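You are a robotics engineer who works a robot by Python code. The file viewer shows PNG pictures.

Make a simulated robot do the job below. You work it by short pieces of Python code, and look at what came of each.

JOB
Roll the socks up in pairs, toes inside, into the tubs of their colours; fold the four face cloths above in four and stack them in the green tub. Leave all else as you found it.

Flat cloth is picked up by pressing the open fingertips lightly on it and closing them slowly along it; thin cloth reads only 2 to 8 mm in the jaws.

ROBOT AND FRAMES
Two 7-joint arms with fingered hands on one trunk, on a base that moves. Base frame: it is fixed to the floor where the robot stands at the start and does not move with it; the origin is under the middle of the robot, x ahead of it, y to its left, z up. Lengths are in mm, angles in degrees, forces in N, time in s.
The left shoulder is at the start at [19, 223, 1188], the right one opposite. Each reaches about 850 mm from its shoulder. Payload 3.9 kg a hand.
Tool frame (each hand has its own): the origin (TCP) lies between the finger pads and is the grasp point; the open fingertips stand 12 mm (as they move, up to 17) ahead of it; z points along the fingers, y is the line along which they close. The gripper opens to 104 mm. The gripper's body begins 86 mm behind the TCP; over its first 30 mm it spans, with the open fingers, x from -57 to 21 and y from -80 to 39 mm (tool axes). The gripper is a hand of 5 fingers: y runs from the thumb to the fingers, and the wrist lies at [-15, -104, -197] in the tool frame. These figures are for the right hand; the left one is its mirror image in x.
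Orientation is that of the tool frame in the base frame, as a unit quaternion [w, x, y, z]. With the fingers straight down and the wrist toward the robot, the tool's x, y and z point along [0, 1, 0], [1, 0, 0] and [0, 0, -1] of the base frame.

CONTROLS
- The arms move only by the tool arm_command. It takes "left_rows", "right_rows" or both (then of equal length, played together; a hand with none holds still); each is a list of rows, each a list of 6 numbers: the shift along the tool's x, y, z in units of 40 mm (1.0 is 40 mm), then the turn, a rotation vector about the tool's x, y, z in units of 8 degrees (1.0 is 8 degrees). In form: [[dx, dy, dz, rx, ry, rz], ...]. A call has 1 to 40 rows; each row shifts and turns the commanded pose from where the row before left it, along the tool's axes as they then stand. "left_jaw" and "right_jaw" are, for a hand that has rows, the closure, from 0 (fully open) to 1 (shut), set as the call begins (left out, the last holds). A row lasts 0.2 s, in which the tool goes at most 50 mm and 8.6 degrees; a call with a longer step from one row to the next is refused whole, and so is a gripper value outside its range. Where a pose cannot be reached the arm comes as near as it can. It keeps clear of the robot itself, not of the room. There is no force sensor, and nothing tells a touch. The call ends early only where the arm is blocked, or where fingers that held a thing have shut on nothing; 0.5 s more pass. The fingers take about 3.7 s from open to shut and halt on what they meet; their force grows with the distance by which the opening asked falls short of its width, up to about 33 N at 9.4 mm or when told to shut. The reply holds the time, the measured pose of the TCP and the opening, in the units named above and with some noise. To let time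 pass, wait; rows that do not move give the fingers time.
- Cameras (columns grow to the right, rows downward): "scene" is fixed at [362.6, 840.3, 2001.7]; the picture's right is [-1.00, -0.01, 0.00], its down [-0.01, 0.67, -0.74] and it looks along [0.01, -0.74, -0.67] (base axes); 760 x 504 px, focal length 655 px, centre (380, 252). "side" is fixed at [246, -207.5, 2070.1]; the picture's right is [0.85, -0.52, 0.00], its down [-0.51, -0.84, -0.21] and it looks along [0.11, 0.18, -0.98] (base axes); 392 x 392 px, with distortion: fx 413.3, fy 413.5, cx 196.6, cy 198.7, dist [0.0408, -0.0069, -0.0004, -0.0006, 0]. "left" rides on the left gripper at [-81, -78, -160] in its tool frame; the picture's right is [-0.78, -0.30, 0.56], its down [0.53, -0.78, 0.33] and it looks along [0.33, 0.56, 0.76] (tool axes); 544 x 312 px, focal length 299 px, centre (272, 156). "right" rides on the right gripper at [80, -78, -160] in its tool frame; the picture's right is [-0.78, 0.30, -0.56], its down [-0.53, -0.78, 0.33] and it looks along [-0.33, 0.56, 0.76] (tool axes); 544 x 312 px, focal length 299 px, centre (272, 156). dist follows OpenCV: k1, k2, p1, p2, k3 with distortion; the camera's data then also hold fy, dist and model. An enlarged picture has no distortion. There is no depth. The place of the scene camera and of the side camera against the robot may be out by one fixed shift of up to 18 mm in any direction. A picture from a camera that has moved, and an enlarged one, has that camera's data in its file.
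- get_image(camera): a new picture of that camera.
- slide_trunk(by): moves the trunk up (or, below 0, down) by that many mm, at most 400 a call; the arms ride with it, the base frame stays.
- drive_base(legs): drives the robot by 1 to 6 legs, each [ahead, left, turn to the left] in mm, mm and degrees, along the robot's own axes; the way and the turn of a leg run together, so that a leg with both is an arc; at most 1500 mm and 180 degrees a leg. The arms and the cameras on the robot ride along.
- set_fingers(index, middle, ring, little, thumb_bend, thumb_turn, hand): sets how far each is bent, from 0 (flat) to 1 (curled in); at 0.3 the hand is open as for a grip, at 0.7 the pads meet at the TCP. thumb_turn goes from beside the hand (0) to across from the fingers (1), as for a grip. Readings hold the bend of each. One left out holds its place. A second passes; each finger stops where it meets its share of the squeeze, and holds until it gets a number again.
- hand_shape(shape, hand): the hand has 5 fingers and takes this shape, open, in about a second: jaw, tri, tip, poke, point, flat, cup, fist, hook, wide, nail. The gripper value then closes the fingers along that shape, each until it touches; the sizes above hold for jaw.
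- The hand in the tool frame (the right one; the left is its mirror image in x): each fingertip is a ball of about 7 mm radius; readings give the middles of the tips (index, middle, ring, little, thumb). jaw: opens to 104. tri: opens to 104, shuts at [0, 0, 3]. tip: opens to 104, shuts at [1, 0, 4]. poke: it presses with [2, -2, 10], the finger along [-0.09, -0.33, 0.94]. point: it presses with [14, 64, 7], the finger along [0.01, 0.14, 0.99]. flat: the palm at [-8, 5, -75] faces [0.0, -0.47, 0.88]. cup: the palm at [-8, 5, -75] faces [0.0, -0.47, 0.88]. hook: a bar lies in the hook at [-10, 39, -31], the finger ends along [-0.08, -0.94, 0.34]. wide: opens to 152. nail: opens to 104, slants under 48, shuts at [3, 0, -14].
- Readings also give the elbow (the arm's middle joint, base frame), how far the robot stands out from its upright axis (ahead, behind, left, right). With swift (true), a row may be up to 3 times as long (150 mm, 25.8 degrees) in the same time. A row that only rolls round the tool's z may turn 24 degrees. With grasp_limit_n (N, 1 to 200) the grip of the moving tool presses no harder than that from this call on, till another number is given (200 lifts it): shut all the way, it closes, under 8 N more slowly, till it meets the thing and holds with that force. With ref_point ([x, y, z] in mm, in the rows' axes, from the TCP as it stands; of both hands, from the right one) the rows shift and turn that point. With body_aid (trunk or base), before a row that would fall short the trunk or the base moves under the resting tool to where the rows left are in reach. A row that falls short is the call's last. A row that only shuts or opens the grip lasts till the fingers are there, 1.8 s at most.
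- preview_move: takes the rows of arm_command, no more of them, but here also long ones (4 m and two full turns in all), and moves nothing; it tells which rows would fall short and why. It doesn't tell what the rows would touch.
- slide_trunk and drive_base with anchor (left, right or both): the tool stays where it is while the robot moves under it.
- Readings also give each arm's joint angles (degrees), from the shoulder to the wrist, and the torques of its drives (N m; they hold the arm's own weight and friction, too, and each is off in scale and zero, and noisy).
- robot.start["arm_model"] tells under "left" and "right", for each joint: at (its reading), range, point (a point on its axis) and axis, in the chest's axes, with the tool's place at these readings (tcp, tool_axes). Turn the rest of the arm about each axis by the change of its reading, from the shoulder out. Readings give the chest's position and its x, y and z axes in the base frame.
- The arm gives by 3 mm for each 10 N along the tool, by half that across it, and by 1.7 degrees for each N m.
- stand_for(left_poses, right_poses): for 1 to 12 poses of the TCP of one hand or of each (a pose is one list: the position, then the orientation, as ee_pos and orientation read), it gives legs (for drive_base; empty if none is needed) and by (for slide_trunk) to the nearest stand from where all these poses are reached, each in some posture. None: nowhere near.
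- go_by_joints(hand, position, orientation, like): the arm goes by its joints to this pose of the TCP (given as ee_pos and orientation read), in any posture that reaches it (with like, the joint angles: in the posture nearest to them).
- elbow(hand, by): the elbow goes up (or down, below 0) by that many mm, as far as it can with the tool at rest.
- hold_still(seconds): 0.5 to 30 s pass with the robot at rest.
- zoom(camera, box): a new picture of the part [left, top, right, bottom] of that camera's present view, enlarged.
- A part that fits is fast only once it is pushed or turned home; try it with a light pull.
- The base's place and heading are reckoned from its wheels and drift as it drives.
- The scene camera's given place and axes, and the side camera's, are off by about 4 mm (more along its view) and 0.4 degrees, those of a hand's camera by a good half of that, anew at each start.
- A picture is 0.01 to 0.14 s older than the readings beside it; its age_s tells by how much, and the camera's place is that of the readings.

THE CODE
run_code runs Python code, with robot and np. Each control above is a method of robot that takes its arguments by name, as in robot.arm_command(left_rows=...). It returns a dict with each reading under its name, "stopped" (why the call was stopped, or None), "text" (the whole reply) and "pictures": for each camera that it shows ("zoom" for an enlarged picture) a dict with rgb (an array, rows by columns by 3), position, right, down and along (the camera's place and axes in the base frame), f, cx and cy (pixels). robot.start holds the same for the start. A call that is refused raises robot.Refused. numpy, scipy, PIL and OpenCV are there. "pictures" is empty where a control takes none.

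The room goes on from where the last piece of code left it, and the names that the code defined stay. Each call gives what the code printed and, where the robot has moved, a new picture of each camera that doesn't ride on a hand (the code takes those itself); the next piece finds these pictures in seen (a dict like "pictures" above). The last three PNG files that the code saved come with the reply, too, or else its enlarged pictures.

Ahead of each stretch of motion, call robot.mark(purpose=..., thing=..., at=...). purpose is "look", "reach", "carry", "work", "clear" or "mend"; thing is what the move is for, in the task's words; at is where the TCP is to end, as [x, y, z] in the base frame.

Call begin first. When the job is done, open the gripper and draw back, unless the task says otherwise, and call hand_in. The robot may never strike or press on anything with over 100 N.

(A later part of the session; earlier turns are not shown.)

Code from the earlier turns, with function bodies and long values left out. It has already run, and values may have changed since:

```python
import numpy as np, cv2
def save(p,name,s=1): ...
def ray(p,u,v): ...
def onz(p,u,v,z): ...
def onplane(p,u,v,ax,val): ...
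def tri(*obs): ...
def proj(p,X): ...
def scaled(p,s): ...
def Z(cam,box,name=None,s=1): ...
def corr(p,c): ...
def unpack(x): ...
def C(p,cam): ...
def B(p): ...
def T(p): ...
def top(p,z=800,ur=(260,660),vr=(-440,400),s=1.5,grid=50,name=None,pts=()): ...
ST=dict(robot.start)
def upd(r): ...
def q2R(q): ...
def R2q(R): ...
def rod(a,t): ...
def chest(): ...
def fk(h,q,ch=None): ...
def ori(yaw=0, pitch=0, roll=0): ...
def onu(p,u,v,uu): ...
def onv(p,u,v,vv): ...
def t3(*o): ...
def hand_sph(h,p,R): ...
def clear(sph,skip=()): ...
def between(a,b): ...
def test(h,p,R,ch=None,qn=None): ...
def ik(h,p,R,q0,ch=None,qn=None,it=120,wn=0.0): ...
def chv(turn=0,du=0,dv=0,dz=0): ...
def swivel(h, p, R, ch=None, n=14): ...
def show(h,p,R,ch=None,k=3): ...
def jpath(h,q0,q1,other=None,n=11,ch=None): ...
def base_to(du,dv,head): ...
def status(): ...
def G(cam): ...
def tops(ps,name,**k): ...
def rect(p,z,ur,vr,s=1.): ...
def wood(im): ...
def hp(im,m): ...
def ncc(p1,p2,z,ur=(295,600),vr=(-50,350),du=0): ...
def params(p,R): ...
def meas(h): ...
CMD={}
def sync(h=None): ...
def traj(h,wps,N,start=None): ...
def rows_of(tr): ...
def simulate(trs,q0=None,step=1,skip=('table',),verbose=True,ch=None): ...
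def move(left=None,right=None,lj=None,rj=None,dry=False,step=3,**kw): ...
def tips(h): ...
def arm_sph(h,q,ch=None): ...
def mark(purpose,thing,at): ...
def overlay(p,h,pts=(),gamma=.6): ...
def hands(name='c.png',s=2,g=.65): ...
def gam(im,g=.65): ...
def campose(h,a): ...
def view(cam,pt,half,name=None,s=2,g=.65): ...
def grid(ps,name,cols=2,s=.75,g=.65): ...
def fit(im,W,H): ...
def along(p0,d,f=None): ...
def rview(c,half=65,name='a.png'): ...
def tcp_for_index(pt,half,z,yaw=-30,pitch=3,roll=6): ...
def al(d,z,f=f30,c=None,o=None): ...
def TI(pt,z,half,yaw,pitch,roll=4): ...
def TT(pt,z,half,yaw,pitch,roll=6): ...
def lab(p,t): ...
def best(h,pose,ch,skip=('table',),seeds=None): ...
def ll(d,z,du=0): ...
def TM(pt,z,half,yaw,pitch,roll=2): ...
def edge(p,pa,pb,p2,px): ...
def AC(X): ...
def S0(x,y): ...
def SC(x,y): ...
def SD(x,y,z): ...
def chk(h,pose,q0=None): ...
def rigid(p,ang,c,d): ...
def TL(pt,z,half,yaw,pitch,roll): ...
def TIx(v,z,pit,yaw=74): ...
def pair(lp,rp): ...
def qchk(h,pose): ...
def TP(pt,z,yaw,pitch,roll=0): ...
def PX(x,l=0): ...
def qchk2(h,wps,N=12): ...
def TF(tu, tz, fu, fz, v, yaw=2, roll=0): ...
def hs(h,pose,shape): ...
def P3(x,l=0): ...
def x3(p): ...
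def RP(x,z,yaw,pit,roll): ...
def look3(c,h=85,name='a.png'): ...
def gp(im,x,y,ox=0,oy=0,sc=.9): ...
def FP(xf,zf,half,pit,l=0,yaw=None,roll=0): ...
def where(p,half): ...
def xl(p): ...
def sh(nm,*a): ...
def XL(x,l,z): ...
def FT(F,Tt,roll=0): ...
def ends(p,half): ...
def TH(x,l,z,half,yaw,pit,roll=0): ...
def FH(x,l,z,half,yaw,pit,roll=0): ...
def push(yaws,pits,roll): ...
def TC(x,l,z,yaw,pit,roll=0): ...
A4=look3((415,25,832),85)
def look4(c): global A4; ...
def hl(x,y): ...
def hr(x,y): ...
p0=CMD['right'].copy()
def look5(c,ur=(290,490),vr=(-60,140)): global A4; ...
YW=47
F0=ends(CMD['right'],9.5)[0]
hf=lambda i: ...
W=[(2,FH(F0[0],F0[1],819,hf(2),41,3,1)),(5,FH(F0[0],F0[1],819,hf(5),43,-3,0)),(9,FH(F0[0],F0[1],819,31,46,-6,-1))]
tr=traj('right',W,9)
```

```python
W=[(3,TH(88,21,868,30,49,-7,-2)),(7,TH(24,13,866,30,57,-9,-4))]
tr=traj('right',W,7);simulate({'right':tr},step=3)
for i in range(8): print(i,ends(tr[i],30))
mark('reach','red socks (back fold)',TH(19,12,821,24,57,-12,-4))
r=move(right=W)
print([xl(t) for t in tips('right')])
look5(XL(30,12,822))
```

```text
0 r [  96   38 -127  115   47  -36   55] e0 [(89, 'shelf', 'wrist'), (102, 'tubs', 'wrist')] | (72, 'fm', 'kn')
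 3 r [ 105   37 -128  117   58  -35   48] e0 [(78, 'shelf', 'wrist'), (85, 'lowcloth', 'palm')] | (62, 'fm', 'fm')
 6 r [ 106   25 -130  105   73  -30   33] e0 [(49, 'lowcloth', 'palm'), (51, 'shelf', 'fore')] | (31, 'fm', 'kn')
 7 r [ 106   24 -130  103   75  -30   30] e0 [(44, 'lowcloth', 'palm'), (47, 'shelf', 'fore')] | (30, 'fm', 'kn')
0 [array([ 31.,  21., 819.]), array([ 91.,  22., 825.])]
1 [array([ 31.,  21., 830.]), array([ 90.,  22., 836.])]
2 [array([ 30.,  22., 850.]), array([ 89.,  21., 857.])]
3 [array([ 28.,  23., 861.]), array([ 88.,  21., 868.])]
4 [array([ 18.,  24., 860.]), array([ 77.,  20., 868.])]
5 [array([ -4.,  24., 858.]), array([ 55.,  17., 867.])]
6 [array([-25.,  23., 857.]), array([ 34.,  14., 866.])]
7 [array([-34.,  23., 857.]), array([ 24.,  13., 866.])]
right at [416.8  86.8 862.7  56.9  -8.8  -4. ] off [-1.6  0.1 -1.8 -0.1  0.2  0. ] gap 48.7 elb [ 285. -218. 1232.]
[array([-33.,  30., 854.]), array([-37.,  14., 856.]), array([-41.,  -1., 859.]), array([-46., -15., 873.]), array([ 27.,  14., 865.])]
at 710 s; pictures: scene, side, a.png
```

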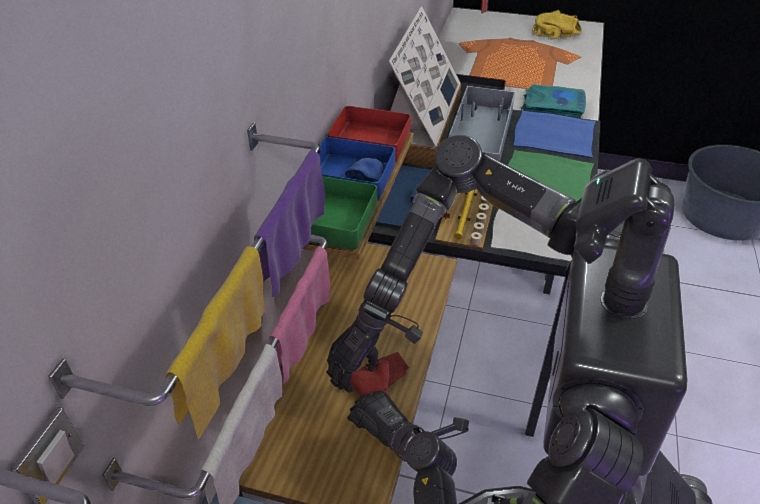

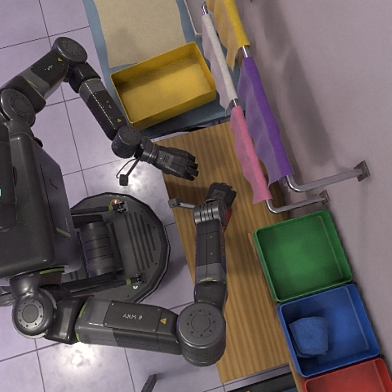

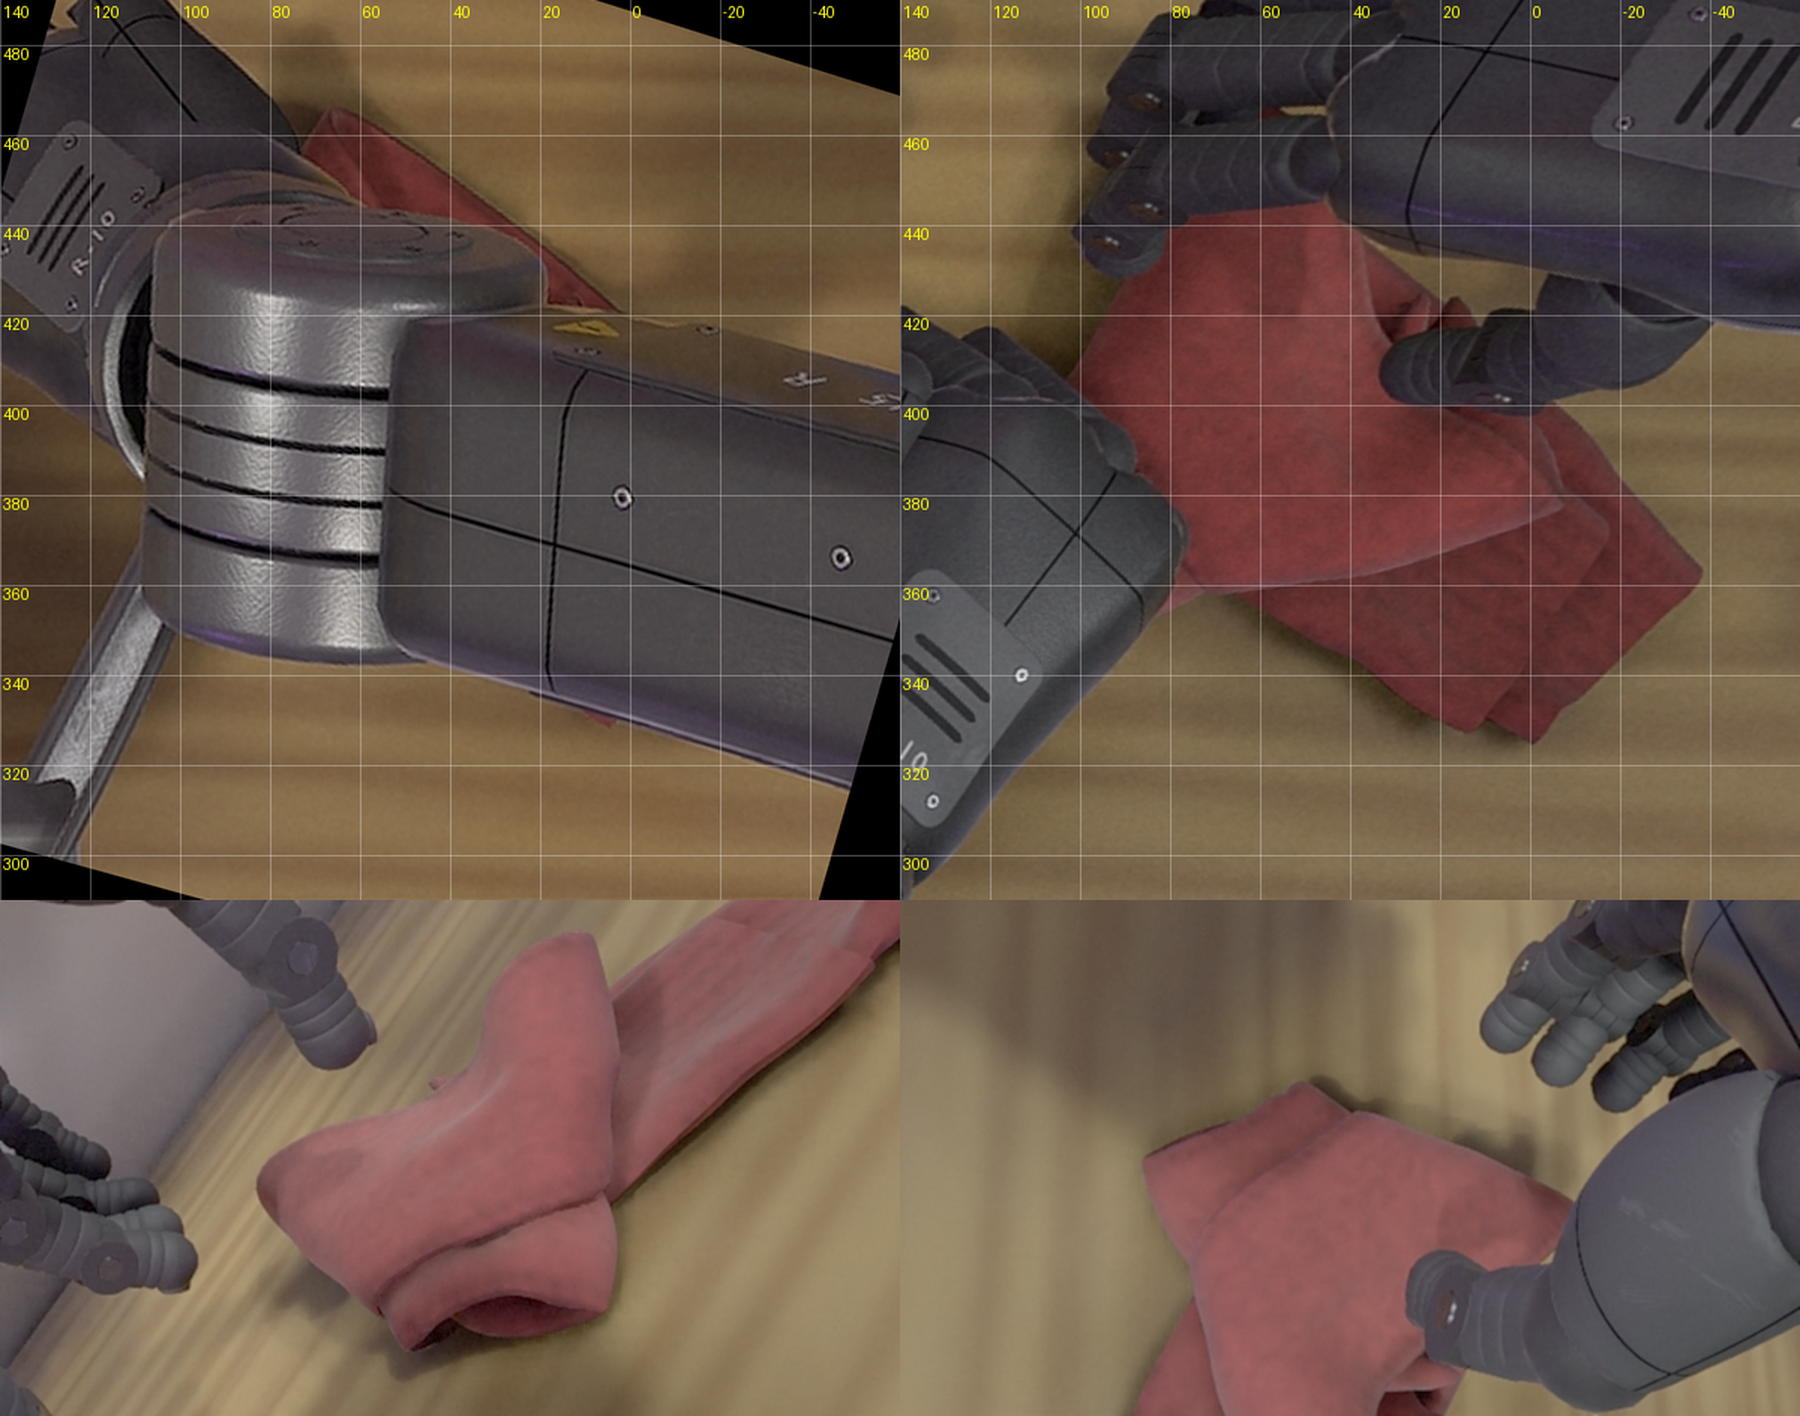

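```python
hf=lambda i:max(11,31-max(0,i-.4)*1.9)
W=[(4,TH(22,13,820,hf(4),60,-11,-3)),(7,TH(22,13,819.5,hf(7),60,-13,-2)),(12,TH(21,13,820,11,60,-6,-1))]
tr=traj('right',W,12);simulate({'right':tr},step=4)
for i in range(0,13,1): print(i,ends(tr[i],hf(i)))
mark('work','red socks (pinch the back fold)',W[-1][1])
r=move(right=W,rj=1-7/104,grasp_limit_n=5)
print([xl(t) for t in tips('right')])
look5(XL(25,12,822))
```

```text
0 r [ 102   26 -125  103   74  -34   28] e0 [(44, 'lowcloth', 'palm'), (47, 'shelf', 'fore')] | (30, 'fm', 'kn')
 4 r [  97   24 -127   98   75  -31   22] e0 [(42, 'shelf', 'fore'), (52, 'tubs', 'fore')] | (43, 'fm', 'kn')
 8 r [  98   24 -127   98   79  -31   19] e0 [(38, 'shelf', 'fore'), (50, 'tubs', 'fore')] | (46, 'fm', 'kn')
12 r [  97   29 -127  102   72  -26   23] e0 [(45, 'shelf', 'fore'), (56, 'tubs', 'fore')] | (48, 'fm', 'kn')
0 [array([-35.,  23., 856.]), array([ 25.,  13., 866.])]
1 [array([-34.,  24., 849.]), array([ 24.,  13., 859.])]
2 [array([-31.,  24., 834.]), array([ 23.,  13., 843.])]
3 [array([-27.,  24., 818.]), array([ 23.,  13., 827.])]
4 [array([-24.,  24., 811.]), array([ 22.,  13., 820.])]
5 [array([-21.,  23., 811.]), array([ 22.,  13., 820.])]
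6 [array([-17.,  22., 811.]), array([ 22.,  13., 820.])]
7 [array([-13.,  21., 811.]), array([ 22.,  13., 819.])]
8 [array([-10.,  20., 812.]), array([ 22.,  13., 819.])]
9 [array([ -6.,  19., 814.]), array([ 22.,  13., 819.])]
10 [array([ -3.,  19., 816.]), array([ 21.,  13., 819.])]
11 [array([ -1.,  18., 817.]), array([ 21.,  13., 820.])]
12 [array([ -0.,  18., 818.]), array([ 21.,  13., 820.])]
right at [408.8  73.3 821.5  60.1  -6.   -1. ] off [-1.  -0.  -0.5  0.1 -0.  -0. ] gap 6.5 elb [ 276. -243. 1188.]
[array([  4.,  24., 816.]), array([ -1.,   8., 817.]), array([ -0., -11., 822.]), array([ -6., -23., 834.]), array([ 21.,  14., 821.])]
at 713 s; pictures: scene, side, a.png
```

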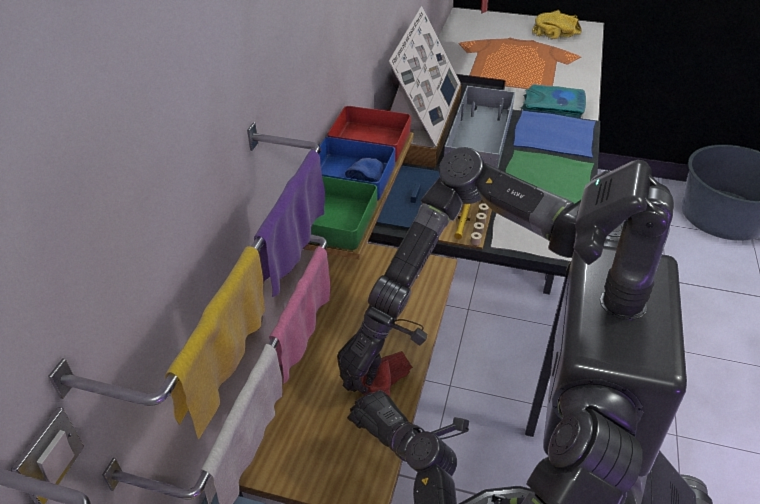

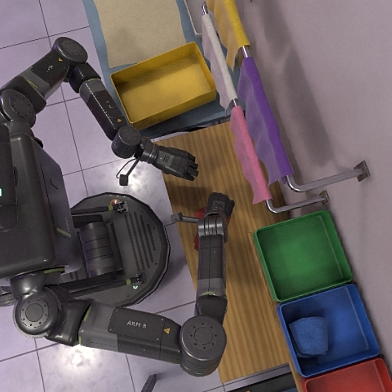

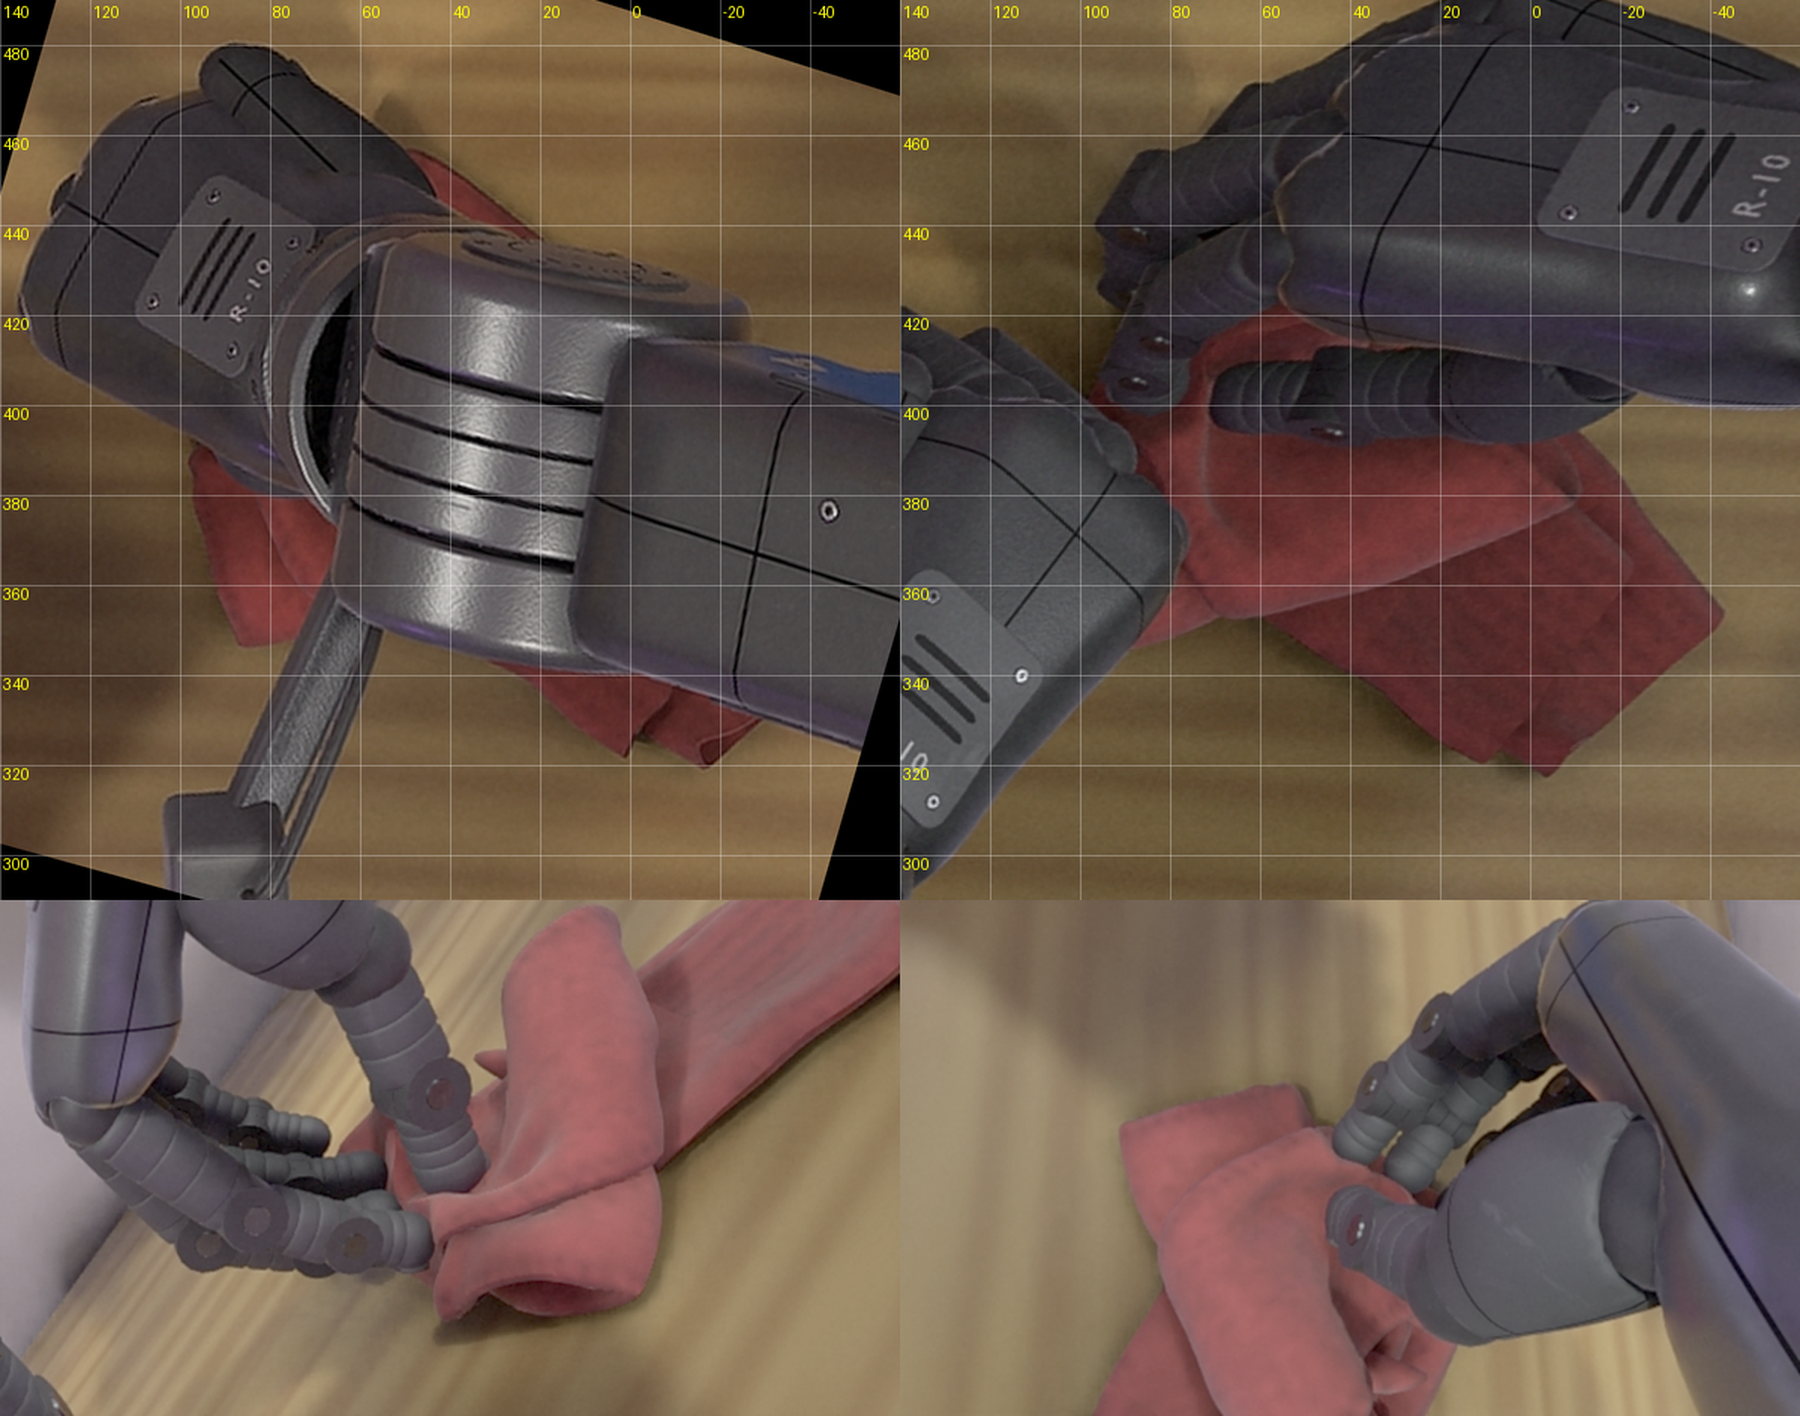

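```python
print(xl(CMD['right'][:3]))
W=[(2,TC(12,16,818,60,-6,-1)),(3,TC(12,16,818,60,-5,-1)),(6,TC(24,15,840,56,4,-5)),(10,TC(62,12,854,48,17,-8))]
simulate({'right':traj('right',W,10)},step=5)
mark('work','red socks (roll over)',TC(122,10,833,38,30,0))
r=move(right=W,rj=1,grasp_limit_n=6)
print([xl(t) for t in tips('right')])
look5(XL(60,12,828))
```

```text
[ 10.  16. 822.]
 0 r [  94   31 -123  102   72  -29   21] e0 [(46, 'shelf', 'fore'), (57, 'tubs', 'fore')] | (48, 'fm', 'kn')
 5 r [  91   38 -119  109   53  -29   34] e0 [(65, 'shelf', 'wrist'), (80, 'tubs', 'wrist')] | (50, 'fm', 'kn')
10 r [  69   56 -102  125   10  -36   58] e0 [(110, 'lowcloth', 'kn'), (128, 'shelf', 'palm')] | (78, 'fm', 'fm')
right at [375.6  33.2 852.5  47.9  17.1  -7.8] off [-1.4  0.3 -1.5 -0.1  0.1  0.2] gap 1.4 elb [ 166. -349. 1102.]
[array([ 55.,  19., 851.]), array([ 55.,   2., 853.]), array([ 62., -14., 857.]), array([ 64., -28., 871.]), array([ 69.,  13., 849.])]
at 716 s; pictures: scene, side, a.png
```

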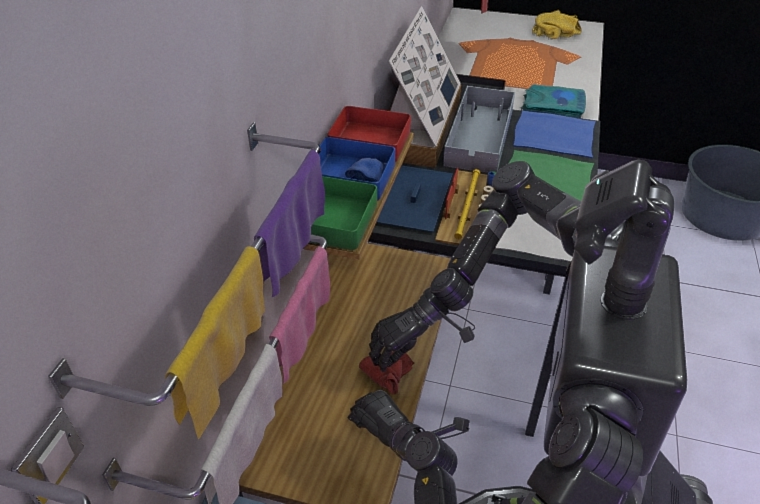

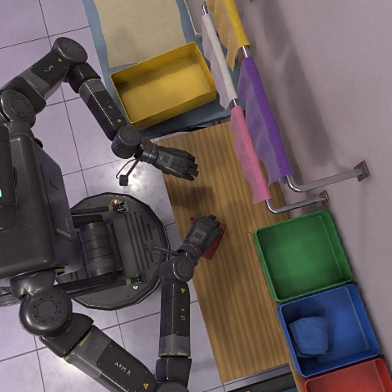

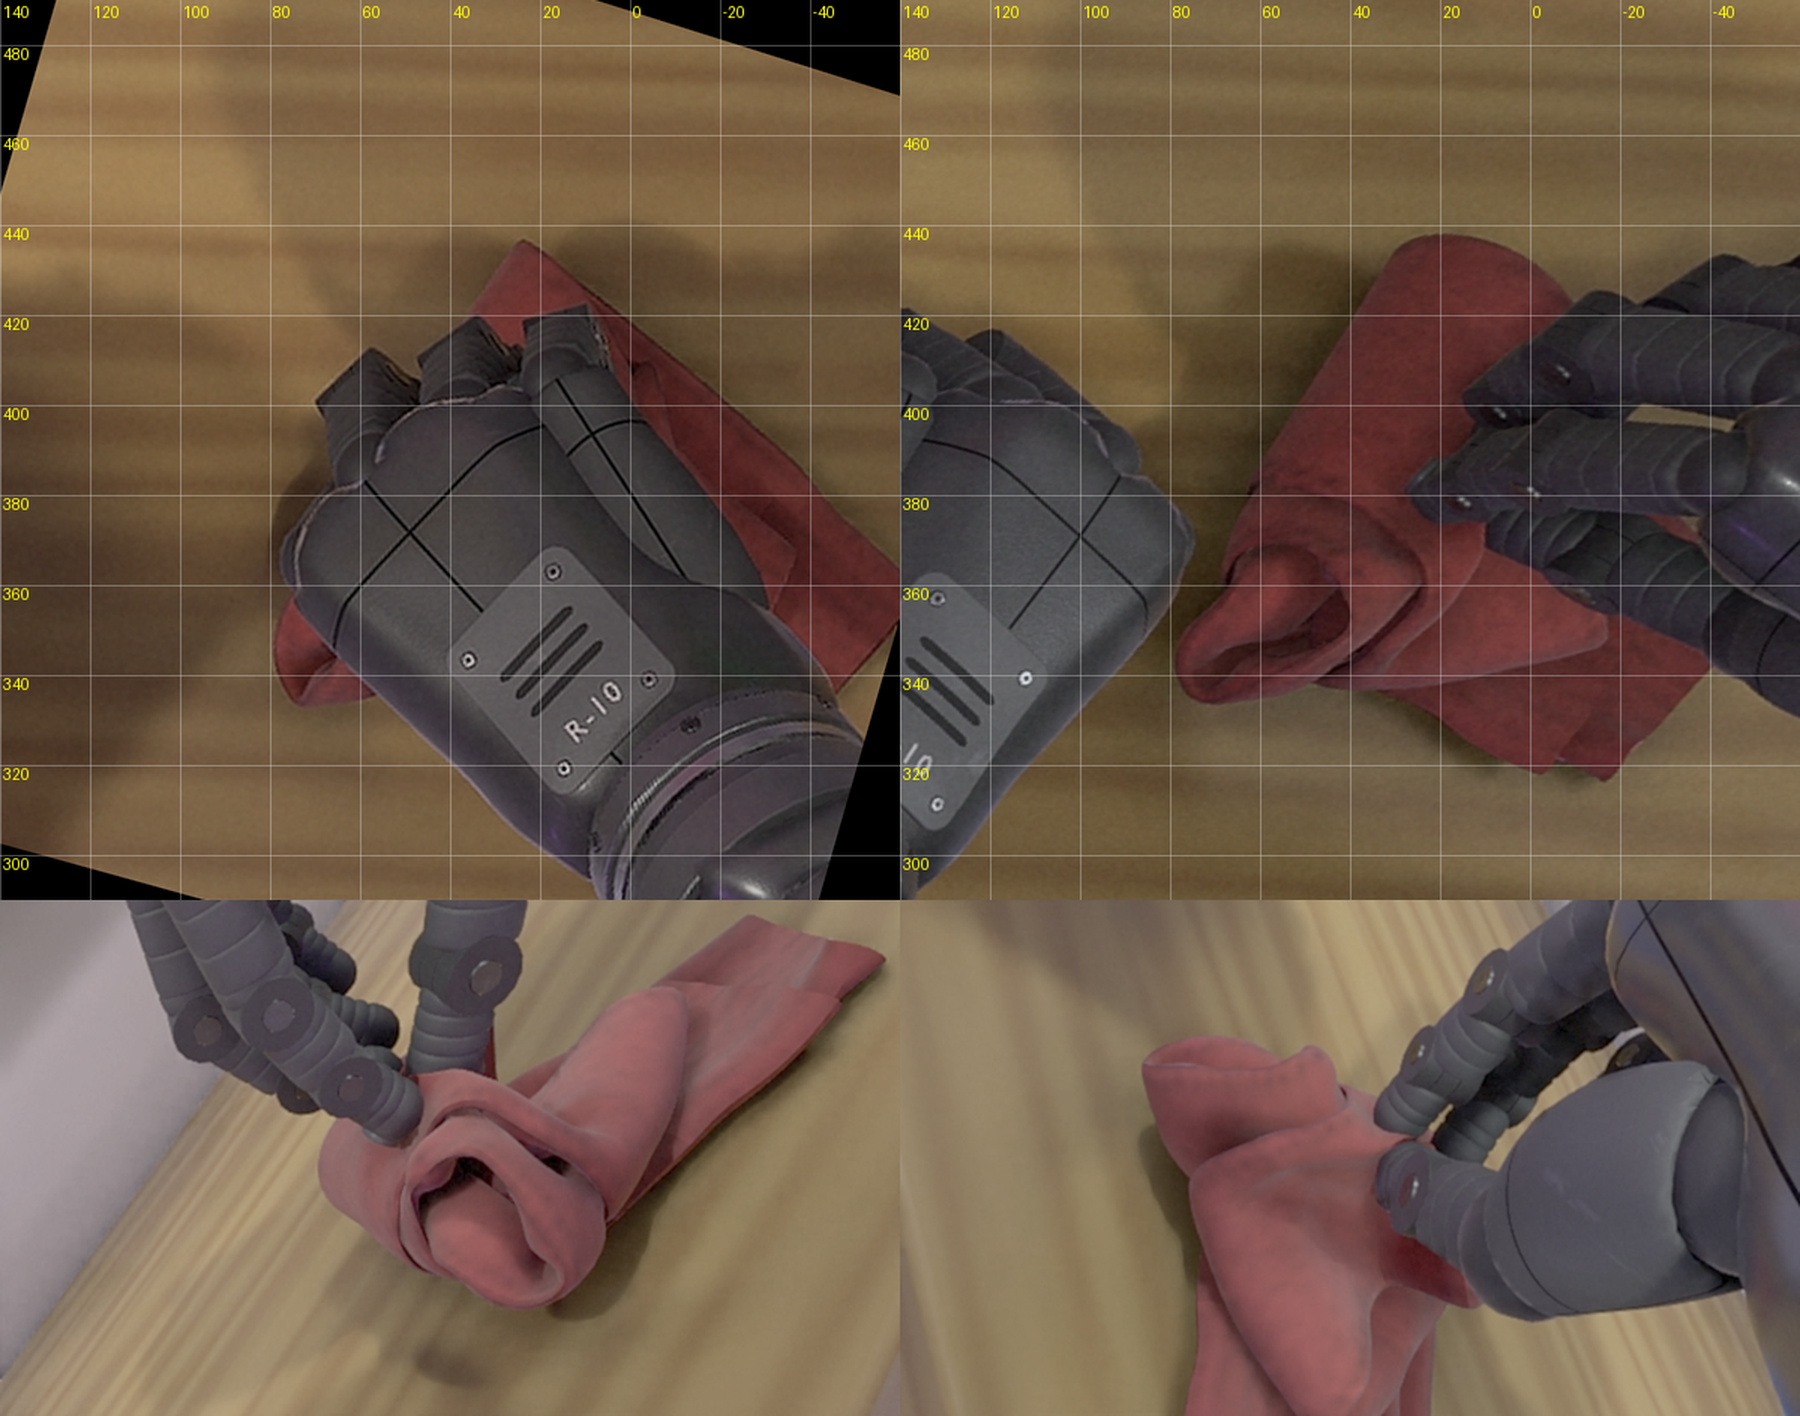

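```python
W=[(4,TC(100,7,855,44,25,-5)),(8,TC(132,4,836,40,32,0))]
simulate({'right':traj('right',W,8)},step=4)
r=move(right=W)
print([xl(t) for t in tips('right')])
look5(XL(105,8,825),ur=(270,470),vr=(-100,100))
```

```text
0 r [  68   56 -100  125   11  -36   56] e0 [(110, 'lowcloth', 'kn'), (128, 'shelf', 'palm')] | (78, 'fm', 'fm')
 4 r [ 54  66 -91 128 -10 -28  70] e0 [(128, 'lowcloth', 'lit'), (146, 'shelf', 'kn')] | (115, 'fm', 'fm')
 8 r [ 28  71 -73 125 -44 -19  99] e0 [(165, 'lowcloth', 'lit'), (178, 'shelf', 'kn')] | (153, 'fm', 'fm')
right at [ 3.334e+02 -2.380e+01  8.347e+02  4.020e+01  3.210e+01  1.000e-01] off [-1.7  0.  -1.3  0.2  0.1  0.1] gap 1.4 elb [  49. -390. 1077.]
[array([125.,  10., 836.]), array([127.,  -6., 836.]), array([135., -22., 836.]), array([142., -36., 847.]), array([138.,   6., 830.])]
at 719 s; pictures: scene, side, a.png
```

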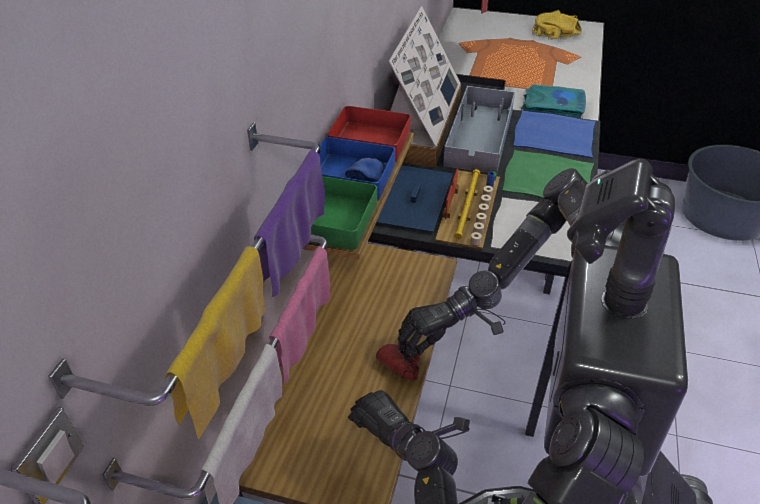

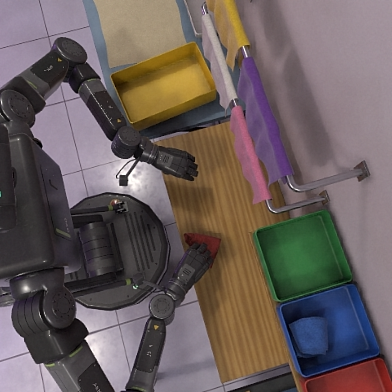

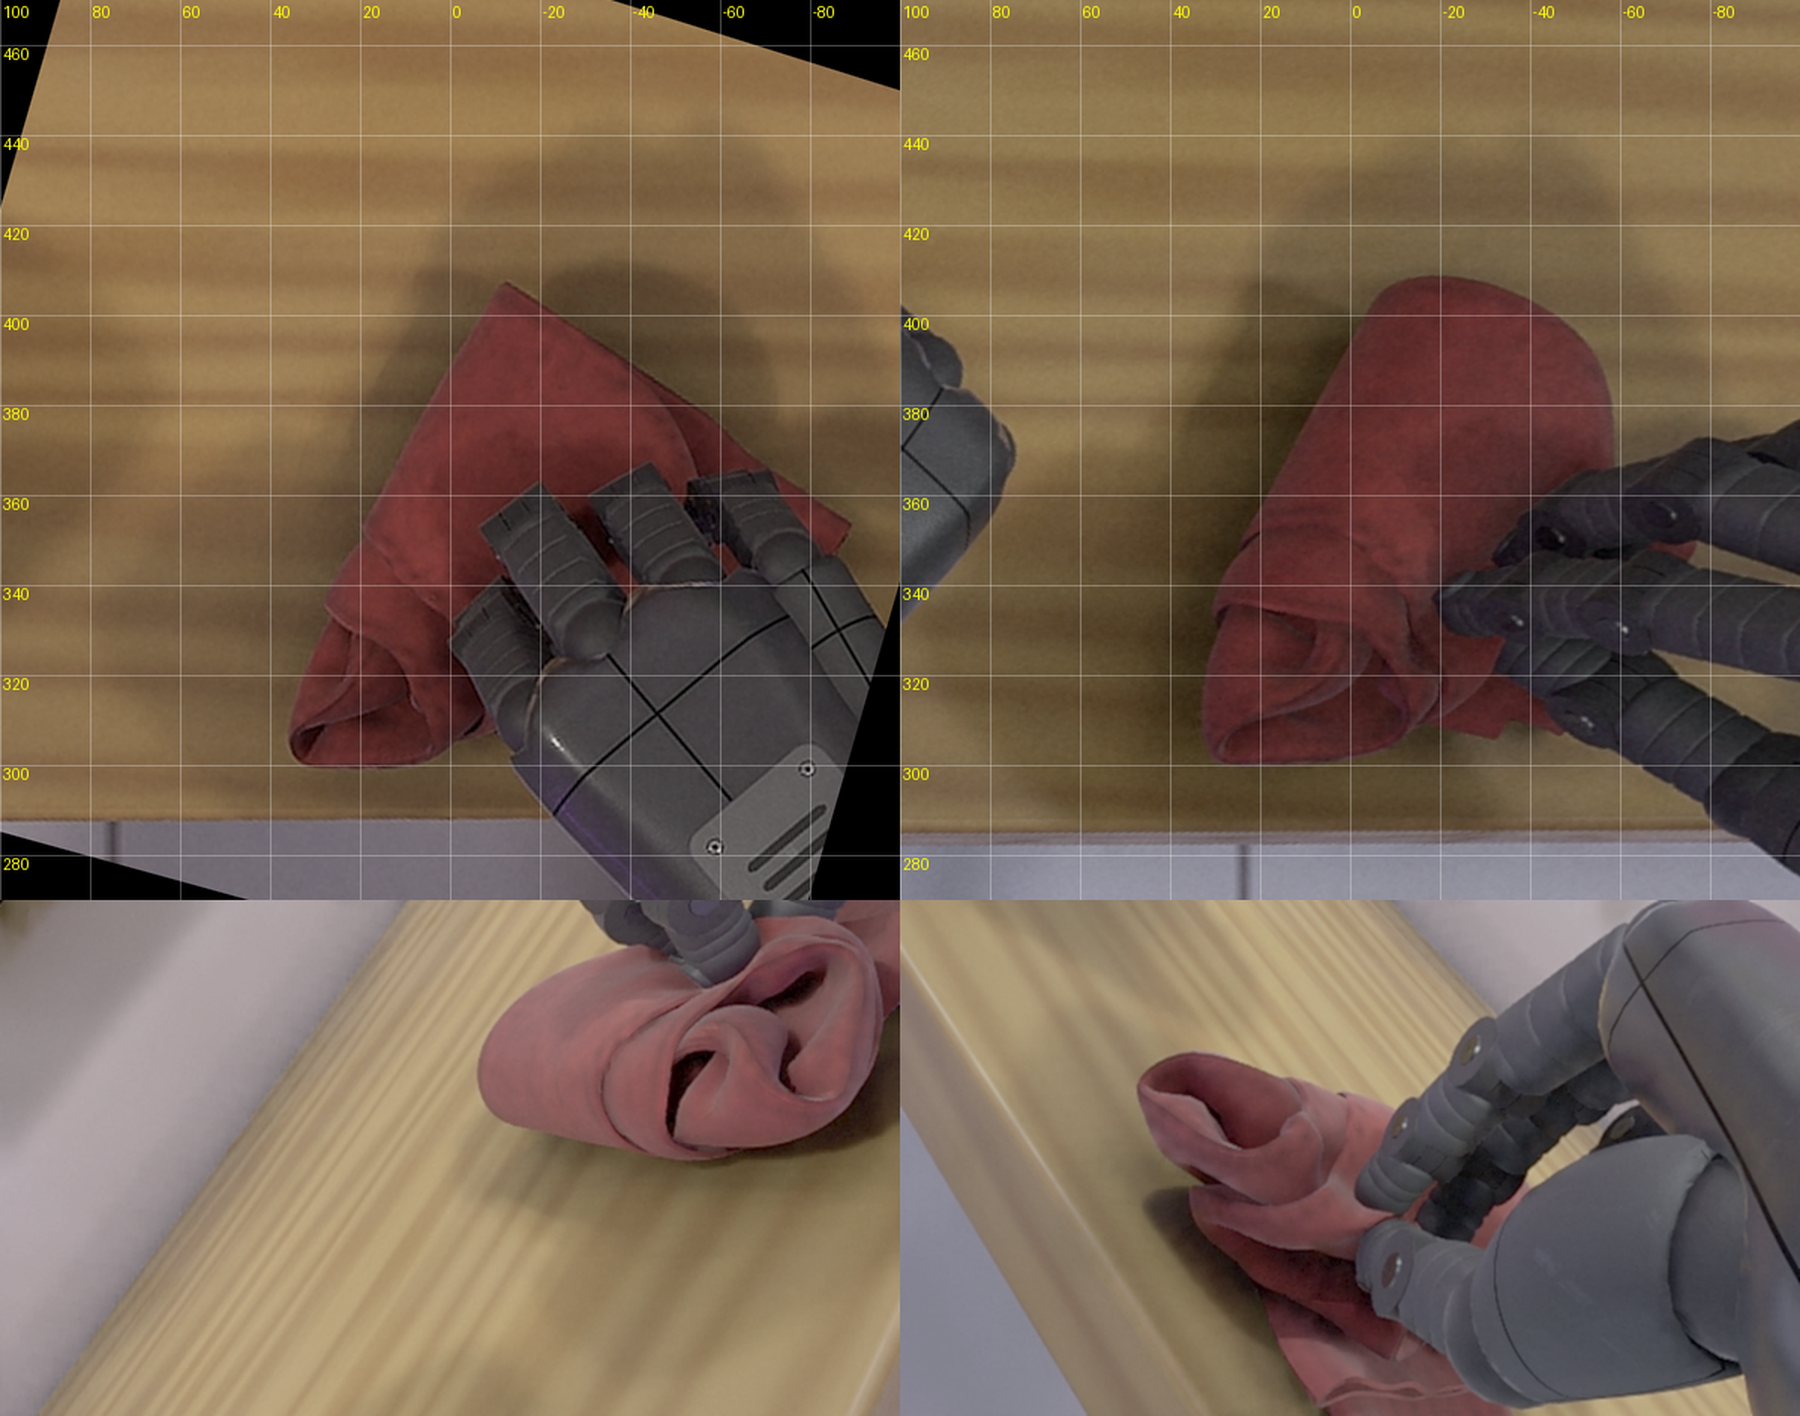

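```python
bz=view('right',XL(135,12,818),42);az=view('scene',XL(120,15,820),62,s=1)
grid([bz,az],'a.png',cols=1,s=1,g=.42)
```

```text
at 719 s; pictures: a.png
```

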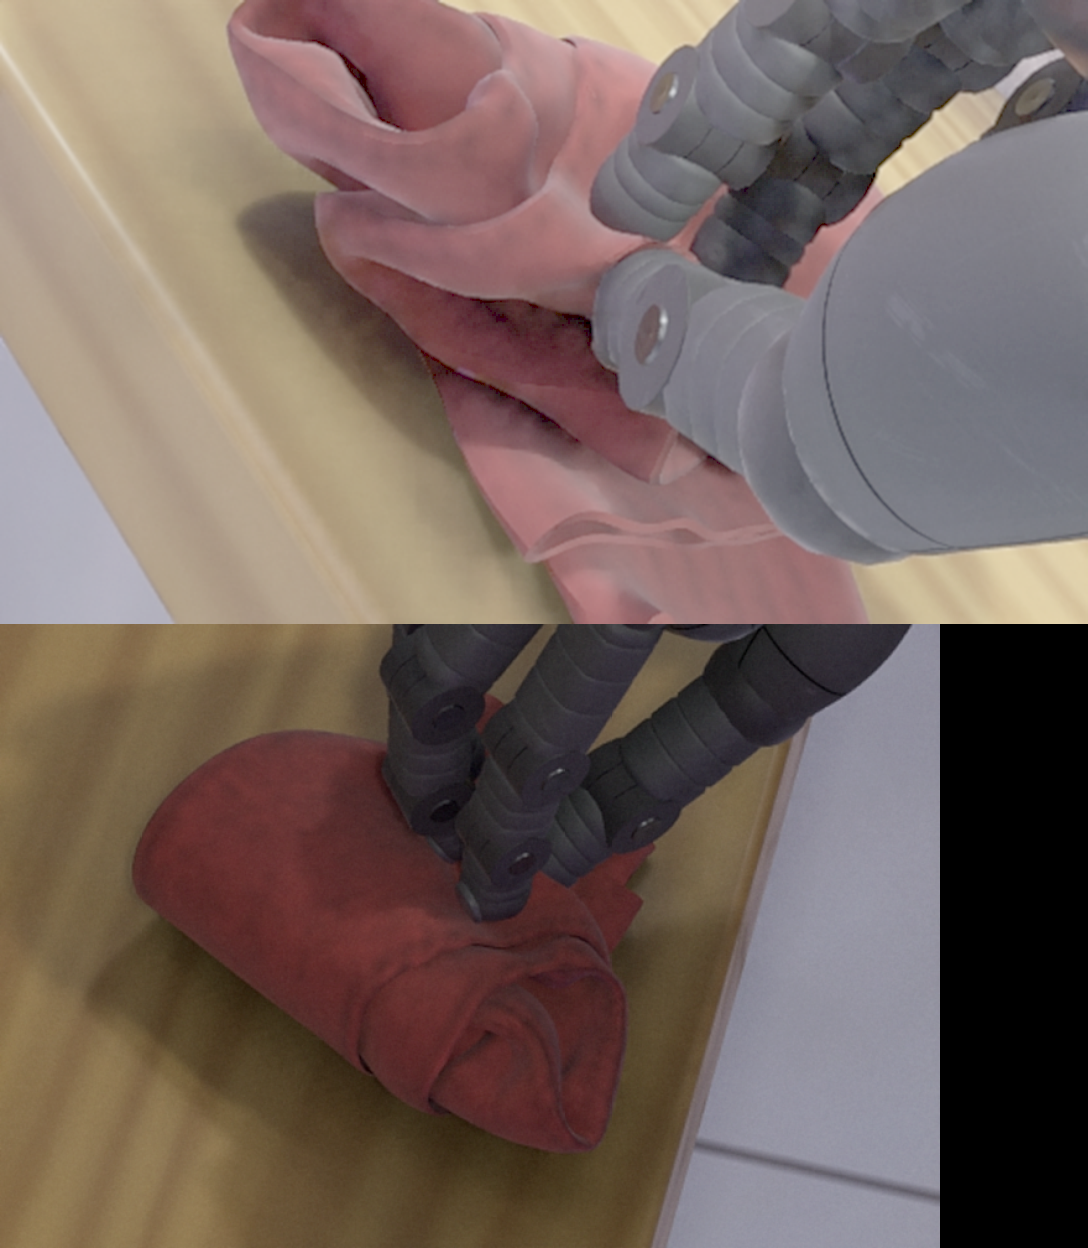

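```python
print(ends(CMD['right'],8.5))
hf=lambda i:min(37,8.5+max(0,i-.4)*2.8)
W=[(4,TH(139,5,828,hf(4),44,37,-1)),(7,TH(141,5,827,hf(7),48,33,-2)),(10,TH(142,5,826,hf(10),53,19,-3)),(16,TH(143,5,826,37,57,-12,-3))]
trs=move(right=W,dry=True,step=2)
for i,p in enumerate(trs['right']): print(i,ends(p,hf(i)))
```

```text
[array([123.,   3., 838.]), array([137.,   5., 829.])]
max step 4.6 6.8
 0 r [ 30  71 -74 125 -45 -19  99] e0 [(165, 'lowcloth', 'lit'), (178, 'shelf', 'kn')] | (152, 'fm', 'fm')
 2 r [ 24  70 -69 124 -55 -17 107] e0 [(163, 'lowcloth', 'lit'), (176, 'shelf', 'lit')] | (151, 'fm', 'fm')
 4 r [ 18  69 -62 122 -68 -13 118] e0 [(159, 'lowcloth', 'lit'), (171, 'shelf', 'lit')] | (149, 'fm', 'fm')
 6 r [ 25  70 -67 122 -59 -11 110] e0 [(153, 'lowcloth', 'lit'), (168, 'shelf', 'lit')] | (143, 'fm', 'fm')
 8 r [ 48  70 -88 123 -35 -12  92] e0 [(145, 'lowcloth', 'lit'), (162, 'shelf', 'kn')] | (133, 'fm', 'fm')
10 r [  80   64 -119  124   -5  -16   73] e0 [(141, 'lowcloth', 'lit'), (152, 'shelf', 'palm')] | (119, 'fm', 'fm')
12 r [ 100   51 -138  123   16  -20   66] e0 [(134, 'shelf', 'wrist'), (138, 'lowcloth', 'kn')] | (114, 'fm', 'fm')
14 r [ 109   37 -145  119   39  -22   56] e0 [(104, 'shelf', 'wrist'), (115, 'tubs', 'wrist')] | (111, 'fm', 'kn')
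16 r [ 110   32 -145  117   54  -23   47] e0 [(91, 'shelf', 'wrist'), (102, 'tubs', 'wrist')] | (107, 'fm', 'kn')
every row is in reach
right fingertips at the last pose, as now bent (base frame): [[334.0, -83.0, 814.0], [345.0, -95.0, 816.0], [353.0, -111.0, 821.0], [365.0, -118.0, 833.0], [328.0, -96.0, 819.0]]
0 [array([123.,   3., 838.]), array([137.,   5., 829.])]
1 [array([121.,   3., 839.]), array([138.,   5., 828.])]
2 [array([117.,   3., 843.]), array([139.,   5., 828.])]
3 [array([113.,   3., 847.]), array([139.,   5., 828.])]
4 [array([109.,   3., 850.]), array([139.,   5., 828.])]
5 [array([105.,   4., 853.]), array([140.,   5., 828.])]
6 [array([101.,   5., 855.]), array([140.,   5., 827.])]
7 [array([ 96.,   6., 856.]), array([141.,   5., 827.])]
8 [array([ 89.,   8., 856.]), array([141.,   5., 826.])]
9 [array([ 81.,  10., 853.]), array([141.,   5., 826.])]
10 [array([ 75.,  12., 849.]), array([142.,   5., 826.])]
11 [array([ 72.,  14., 843.]), array([144.,   5., 826.])]
12 [array([ 71.,  15., 835.]), array([144.,   5., 826.])]
13 [array([ 71.,  16., 826.]), array([144.,   5., 826.])]
14 [array([ 71.,  17., 818.]), array([144.,   5., 826.])]
15 [array([ 72.,  17., 813.]), array([143.,   5., 826.])]
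16 [array([ 72.,  18., 811.]), array([143.,   5., 826.])]
at 719 s; pictures: scene, side
```

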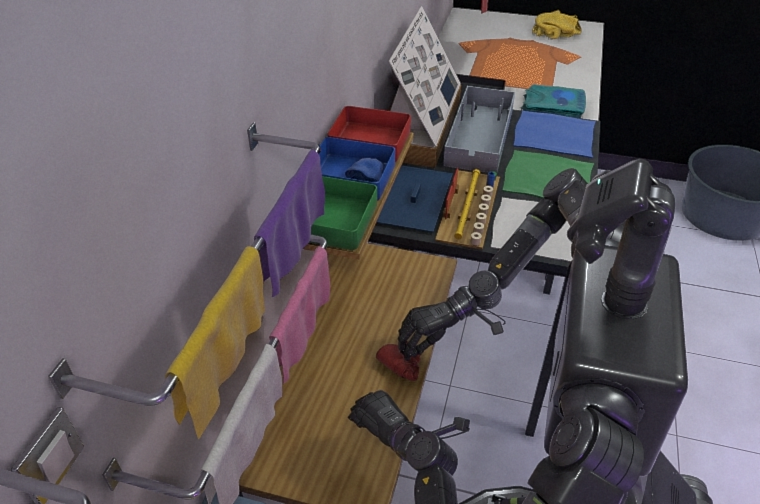

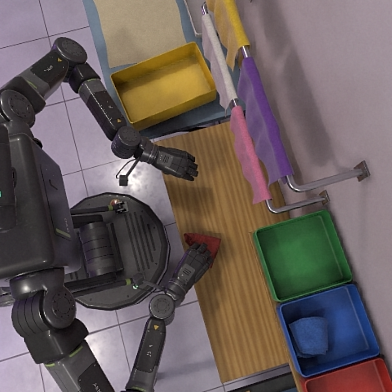

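```python
W=[(1,TH(138,5,825,9,40,33,-1)),(4,TH(139,5,824,hf(4),42,38,-3)),(7,TH(141,5,824,hf(7),45,35,-5)),(10,TH(142,5,824,hf(10),48,21,-6)),(16,TH(143,5,825,38,51,-10.5,-5))]
hf=lambda i:min(38,8.5+max(0,i-.4)*2.8)
tr=traj('right',W,16);simulate({'right':tr},step=4);print(np.linalg.norm(np.array(rows_of(tr))[:,3:],axis=1).max()*8,ends(tr[-1],38))
mark('reach','red socks (grip the roll)',W[-1][1])
r=move(right=W,rj=1-62/104,grasp_limit_n=200)
print([xl(t) for t in tips('right')])
look5(XL(108,12,825),ur=(270,470),vr=(-100,100))
```

```text
0 r [ 30  71 -74 125 -45 -19  99] e0 [(165, 'lowcloth', 'lit'), (178, 'shelf', 'kn')] | (152, 'fm', 'fm')
 4 r [ 20  68 -66 123 -66 -19 114] e0 [(163, 'lowcloth', 'lit'), (175, 'shelf', 'lit')] | (150, 'fm', 'fm')
 8 r [ 36  69 -79 125 -38 -19  89] e0 [(149, 'lowcloth', 'lit'), (166, 'shelf', 'kn')] | (135, 'fm', 'fm')
12 r [  79   59 -113  126   22  -33   50] e0 [(140, 'lowcloth', 'kn'), (145, 'shelf', 'heel')] | (116, 'fm', 'fm')
16 r [  92   45 -122  119   51  -42   38] e0 [(101, 'shelf', 'wrist'), (113, 'tubs', 'wrist')] | (108, 'fm', 'kn')
6.935897337007364 [array([ 68.,  10., 811.]), array([143.,   5., 825.])]
right at [ 3.516e+02  8.000e-01  8.257e+02  5.100e+01 -9.300e+00 -5.500e+00] off [ 1.2  2.3  4.5 -0.   1.2 -0.5] gap 60.7 elb [ 226. -311. 1175.]
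[array([ 67.,  15., 815.]), array([ 66.,  -0., 818.]), array([ 62., -15., 822.]), array([ 57., -29., 835.]), array([141.,   4., 829.])]
at 722 s; pictures: scene, side, a.png
```

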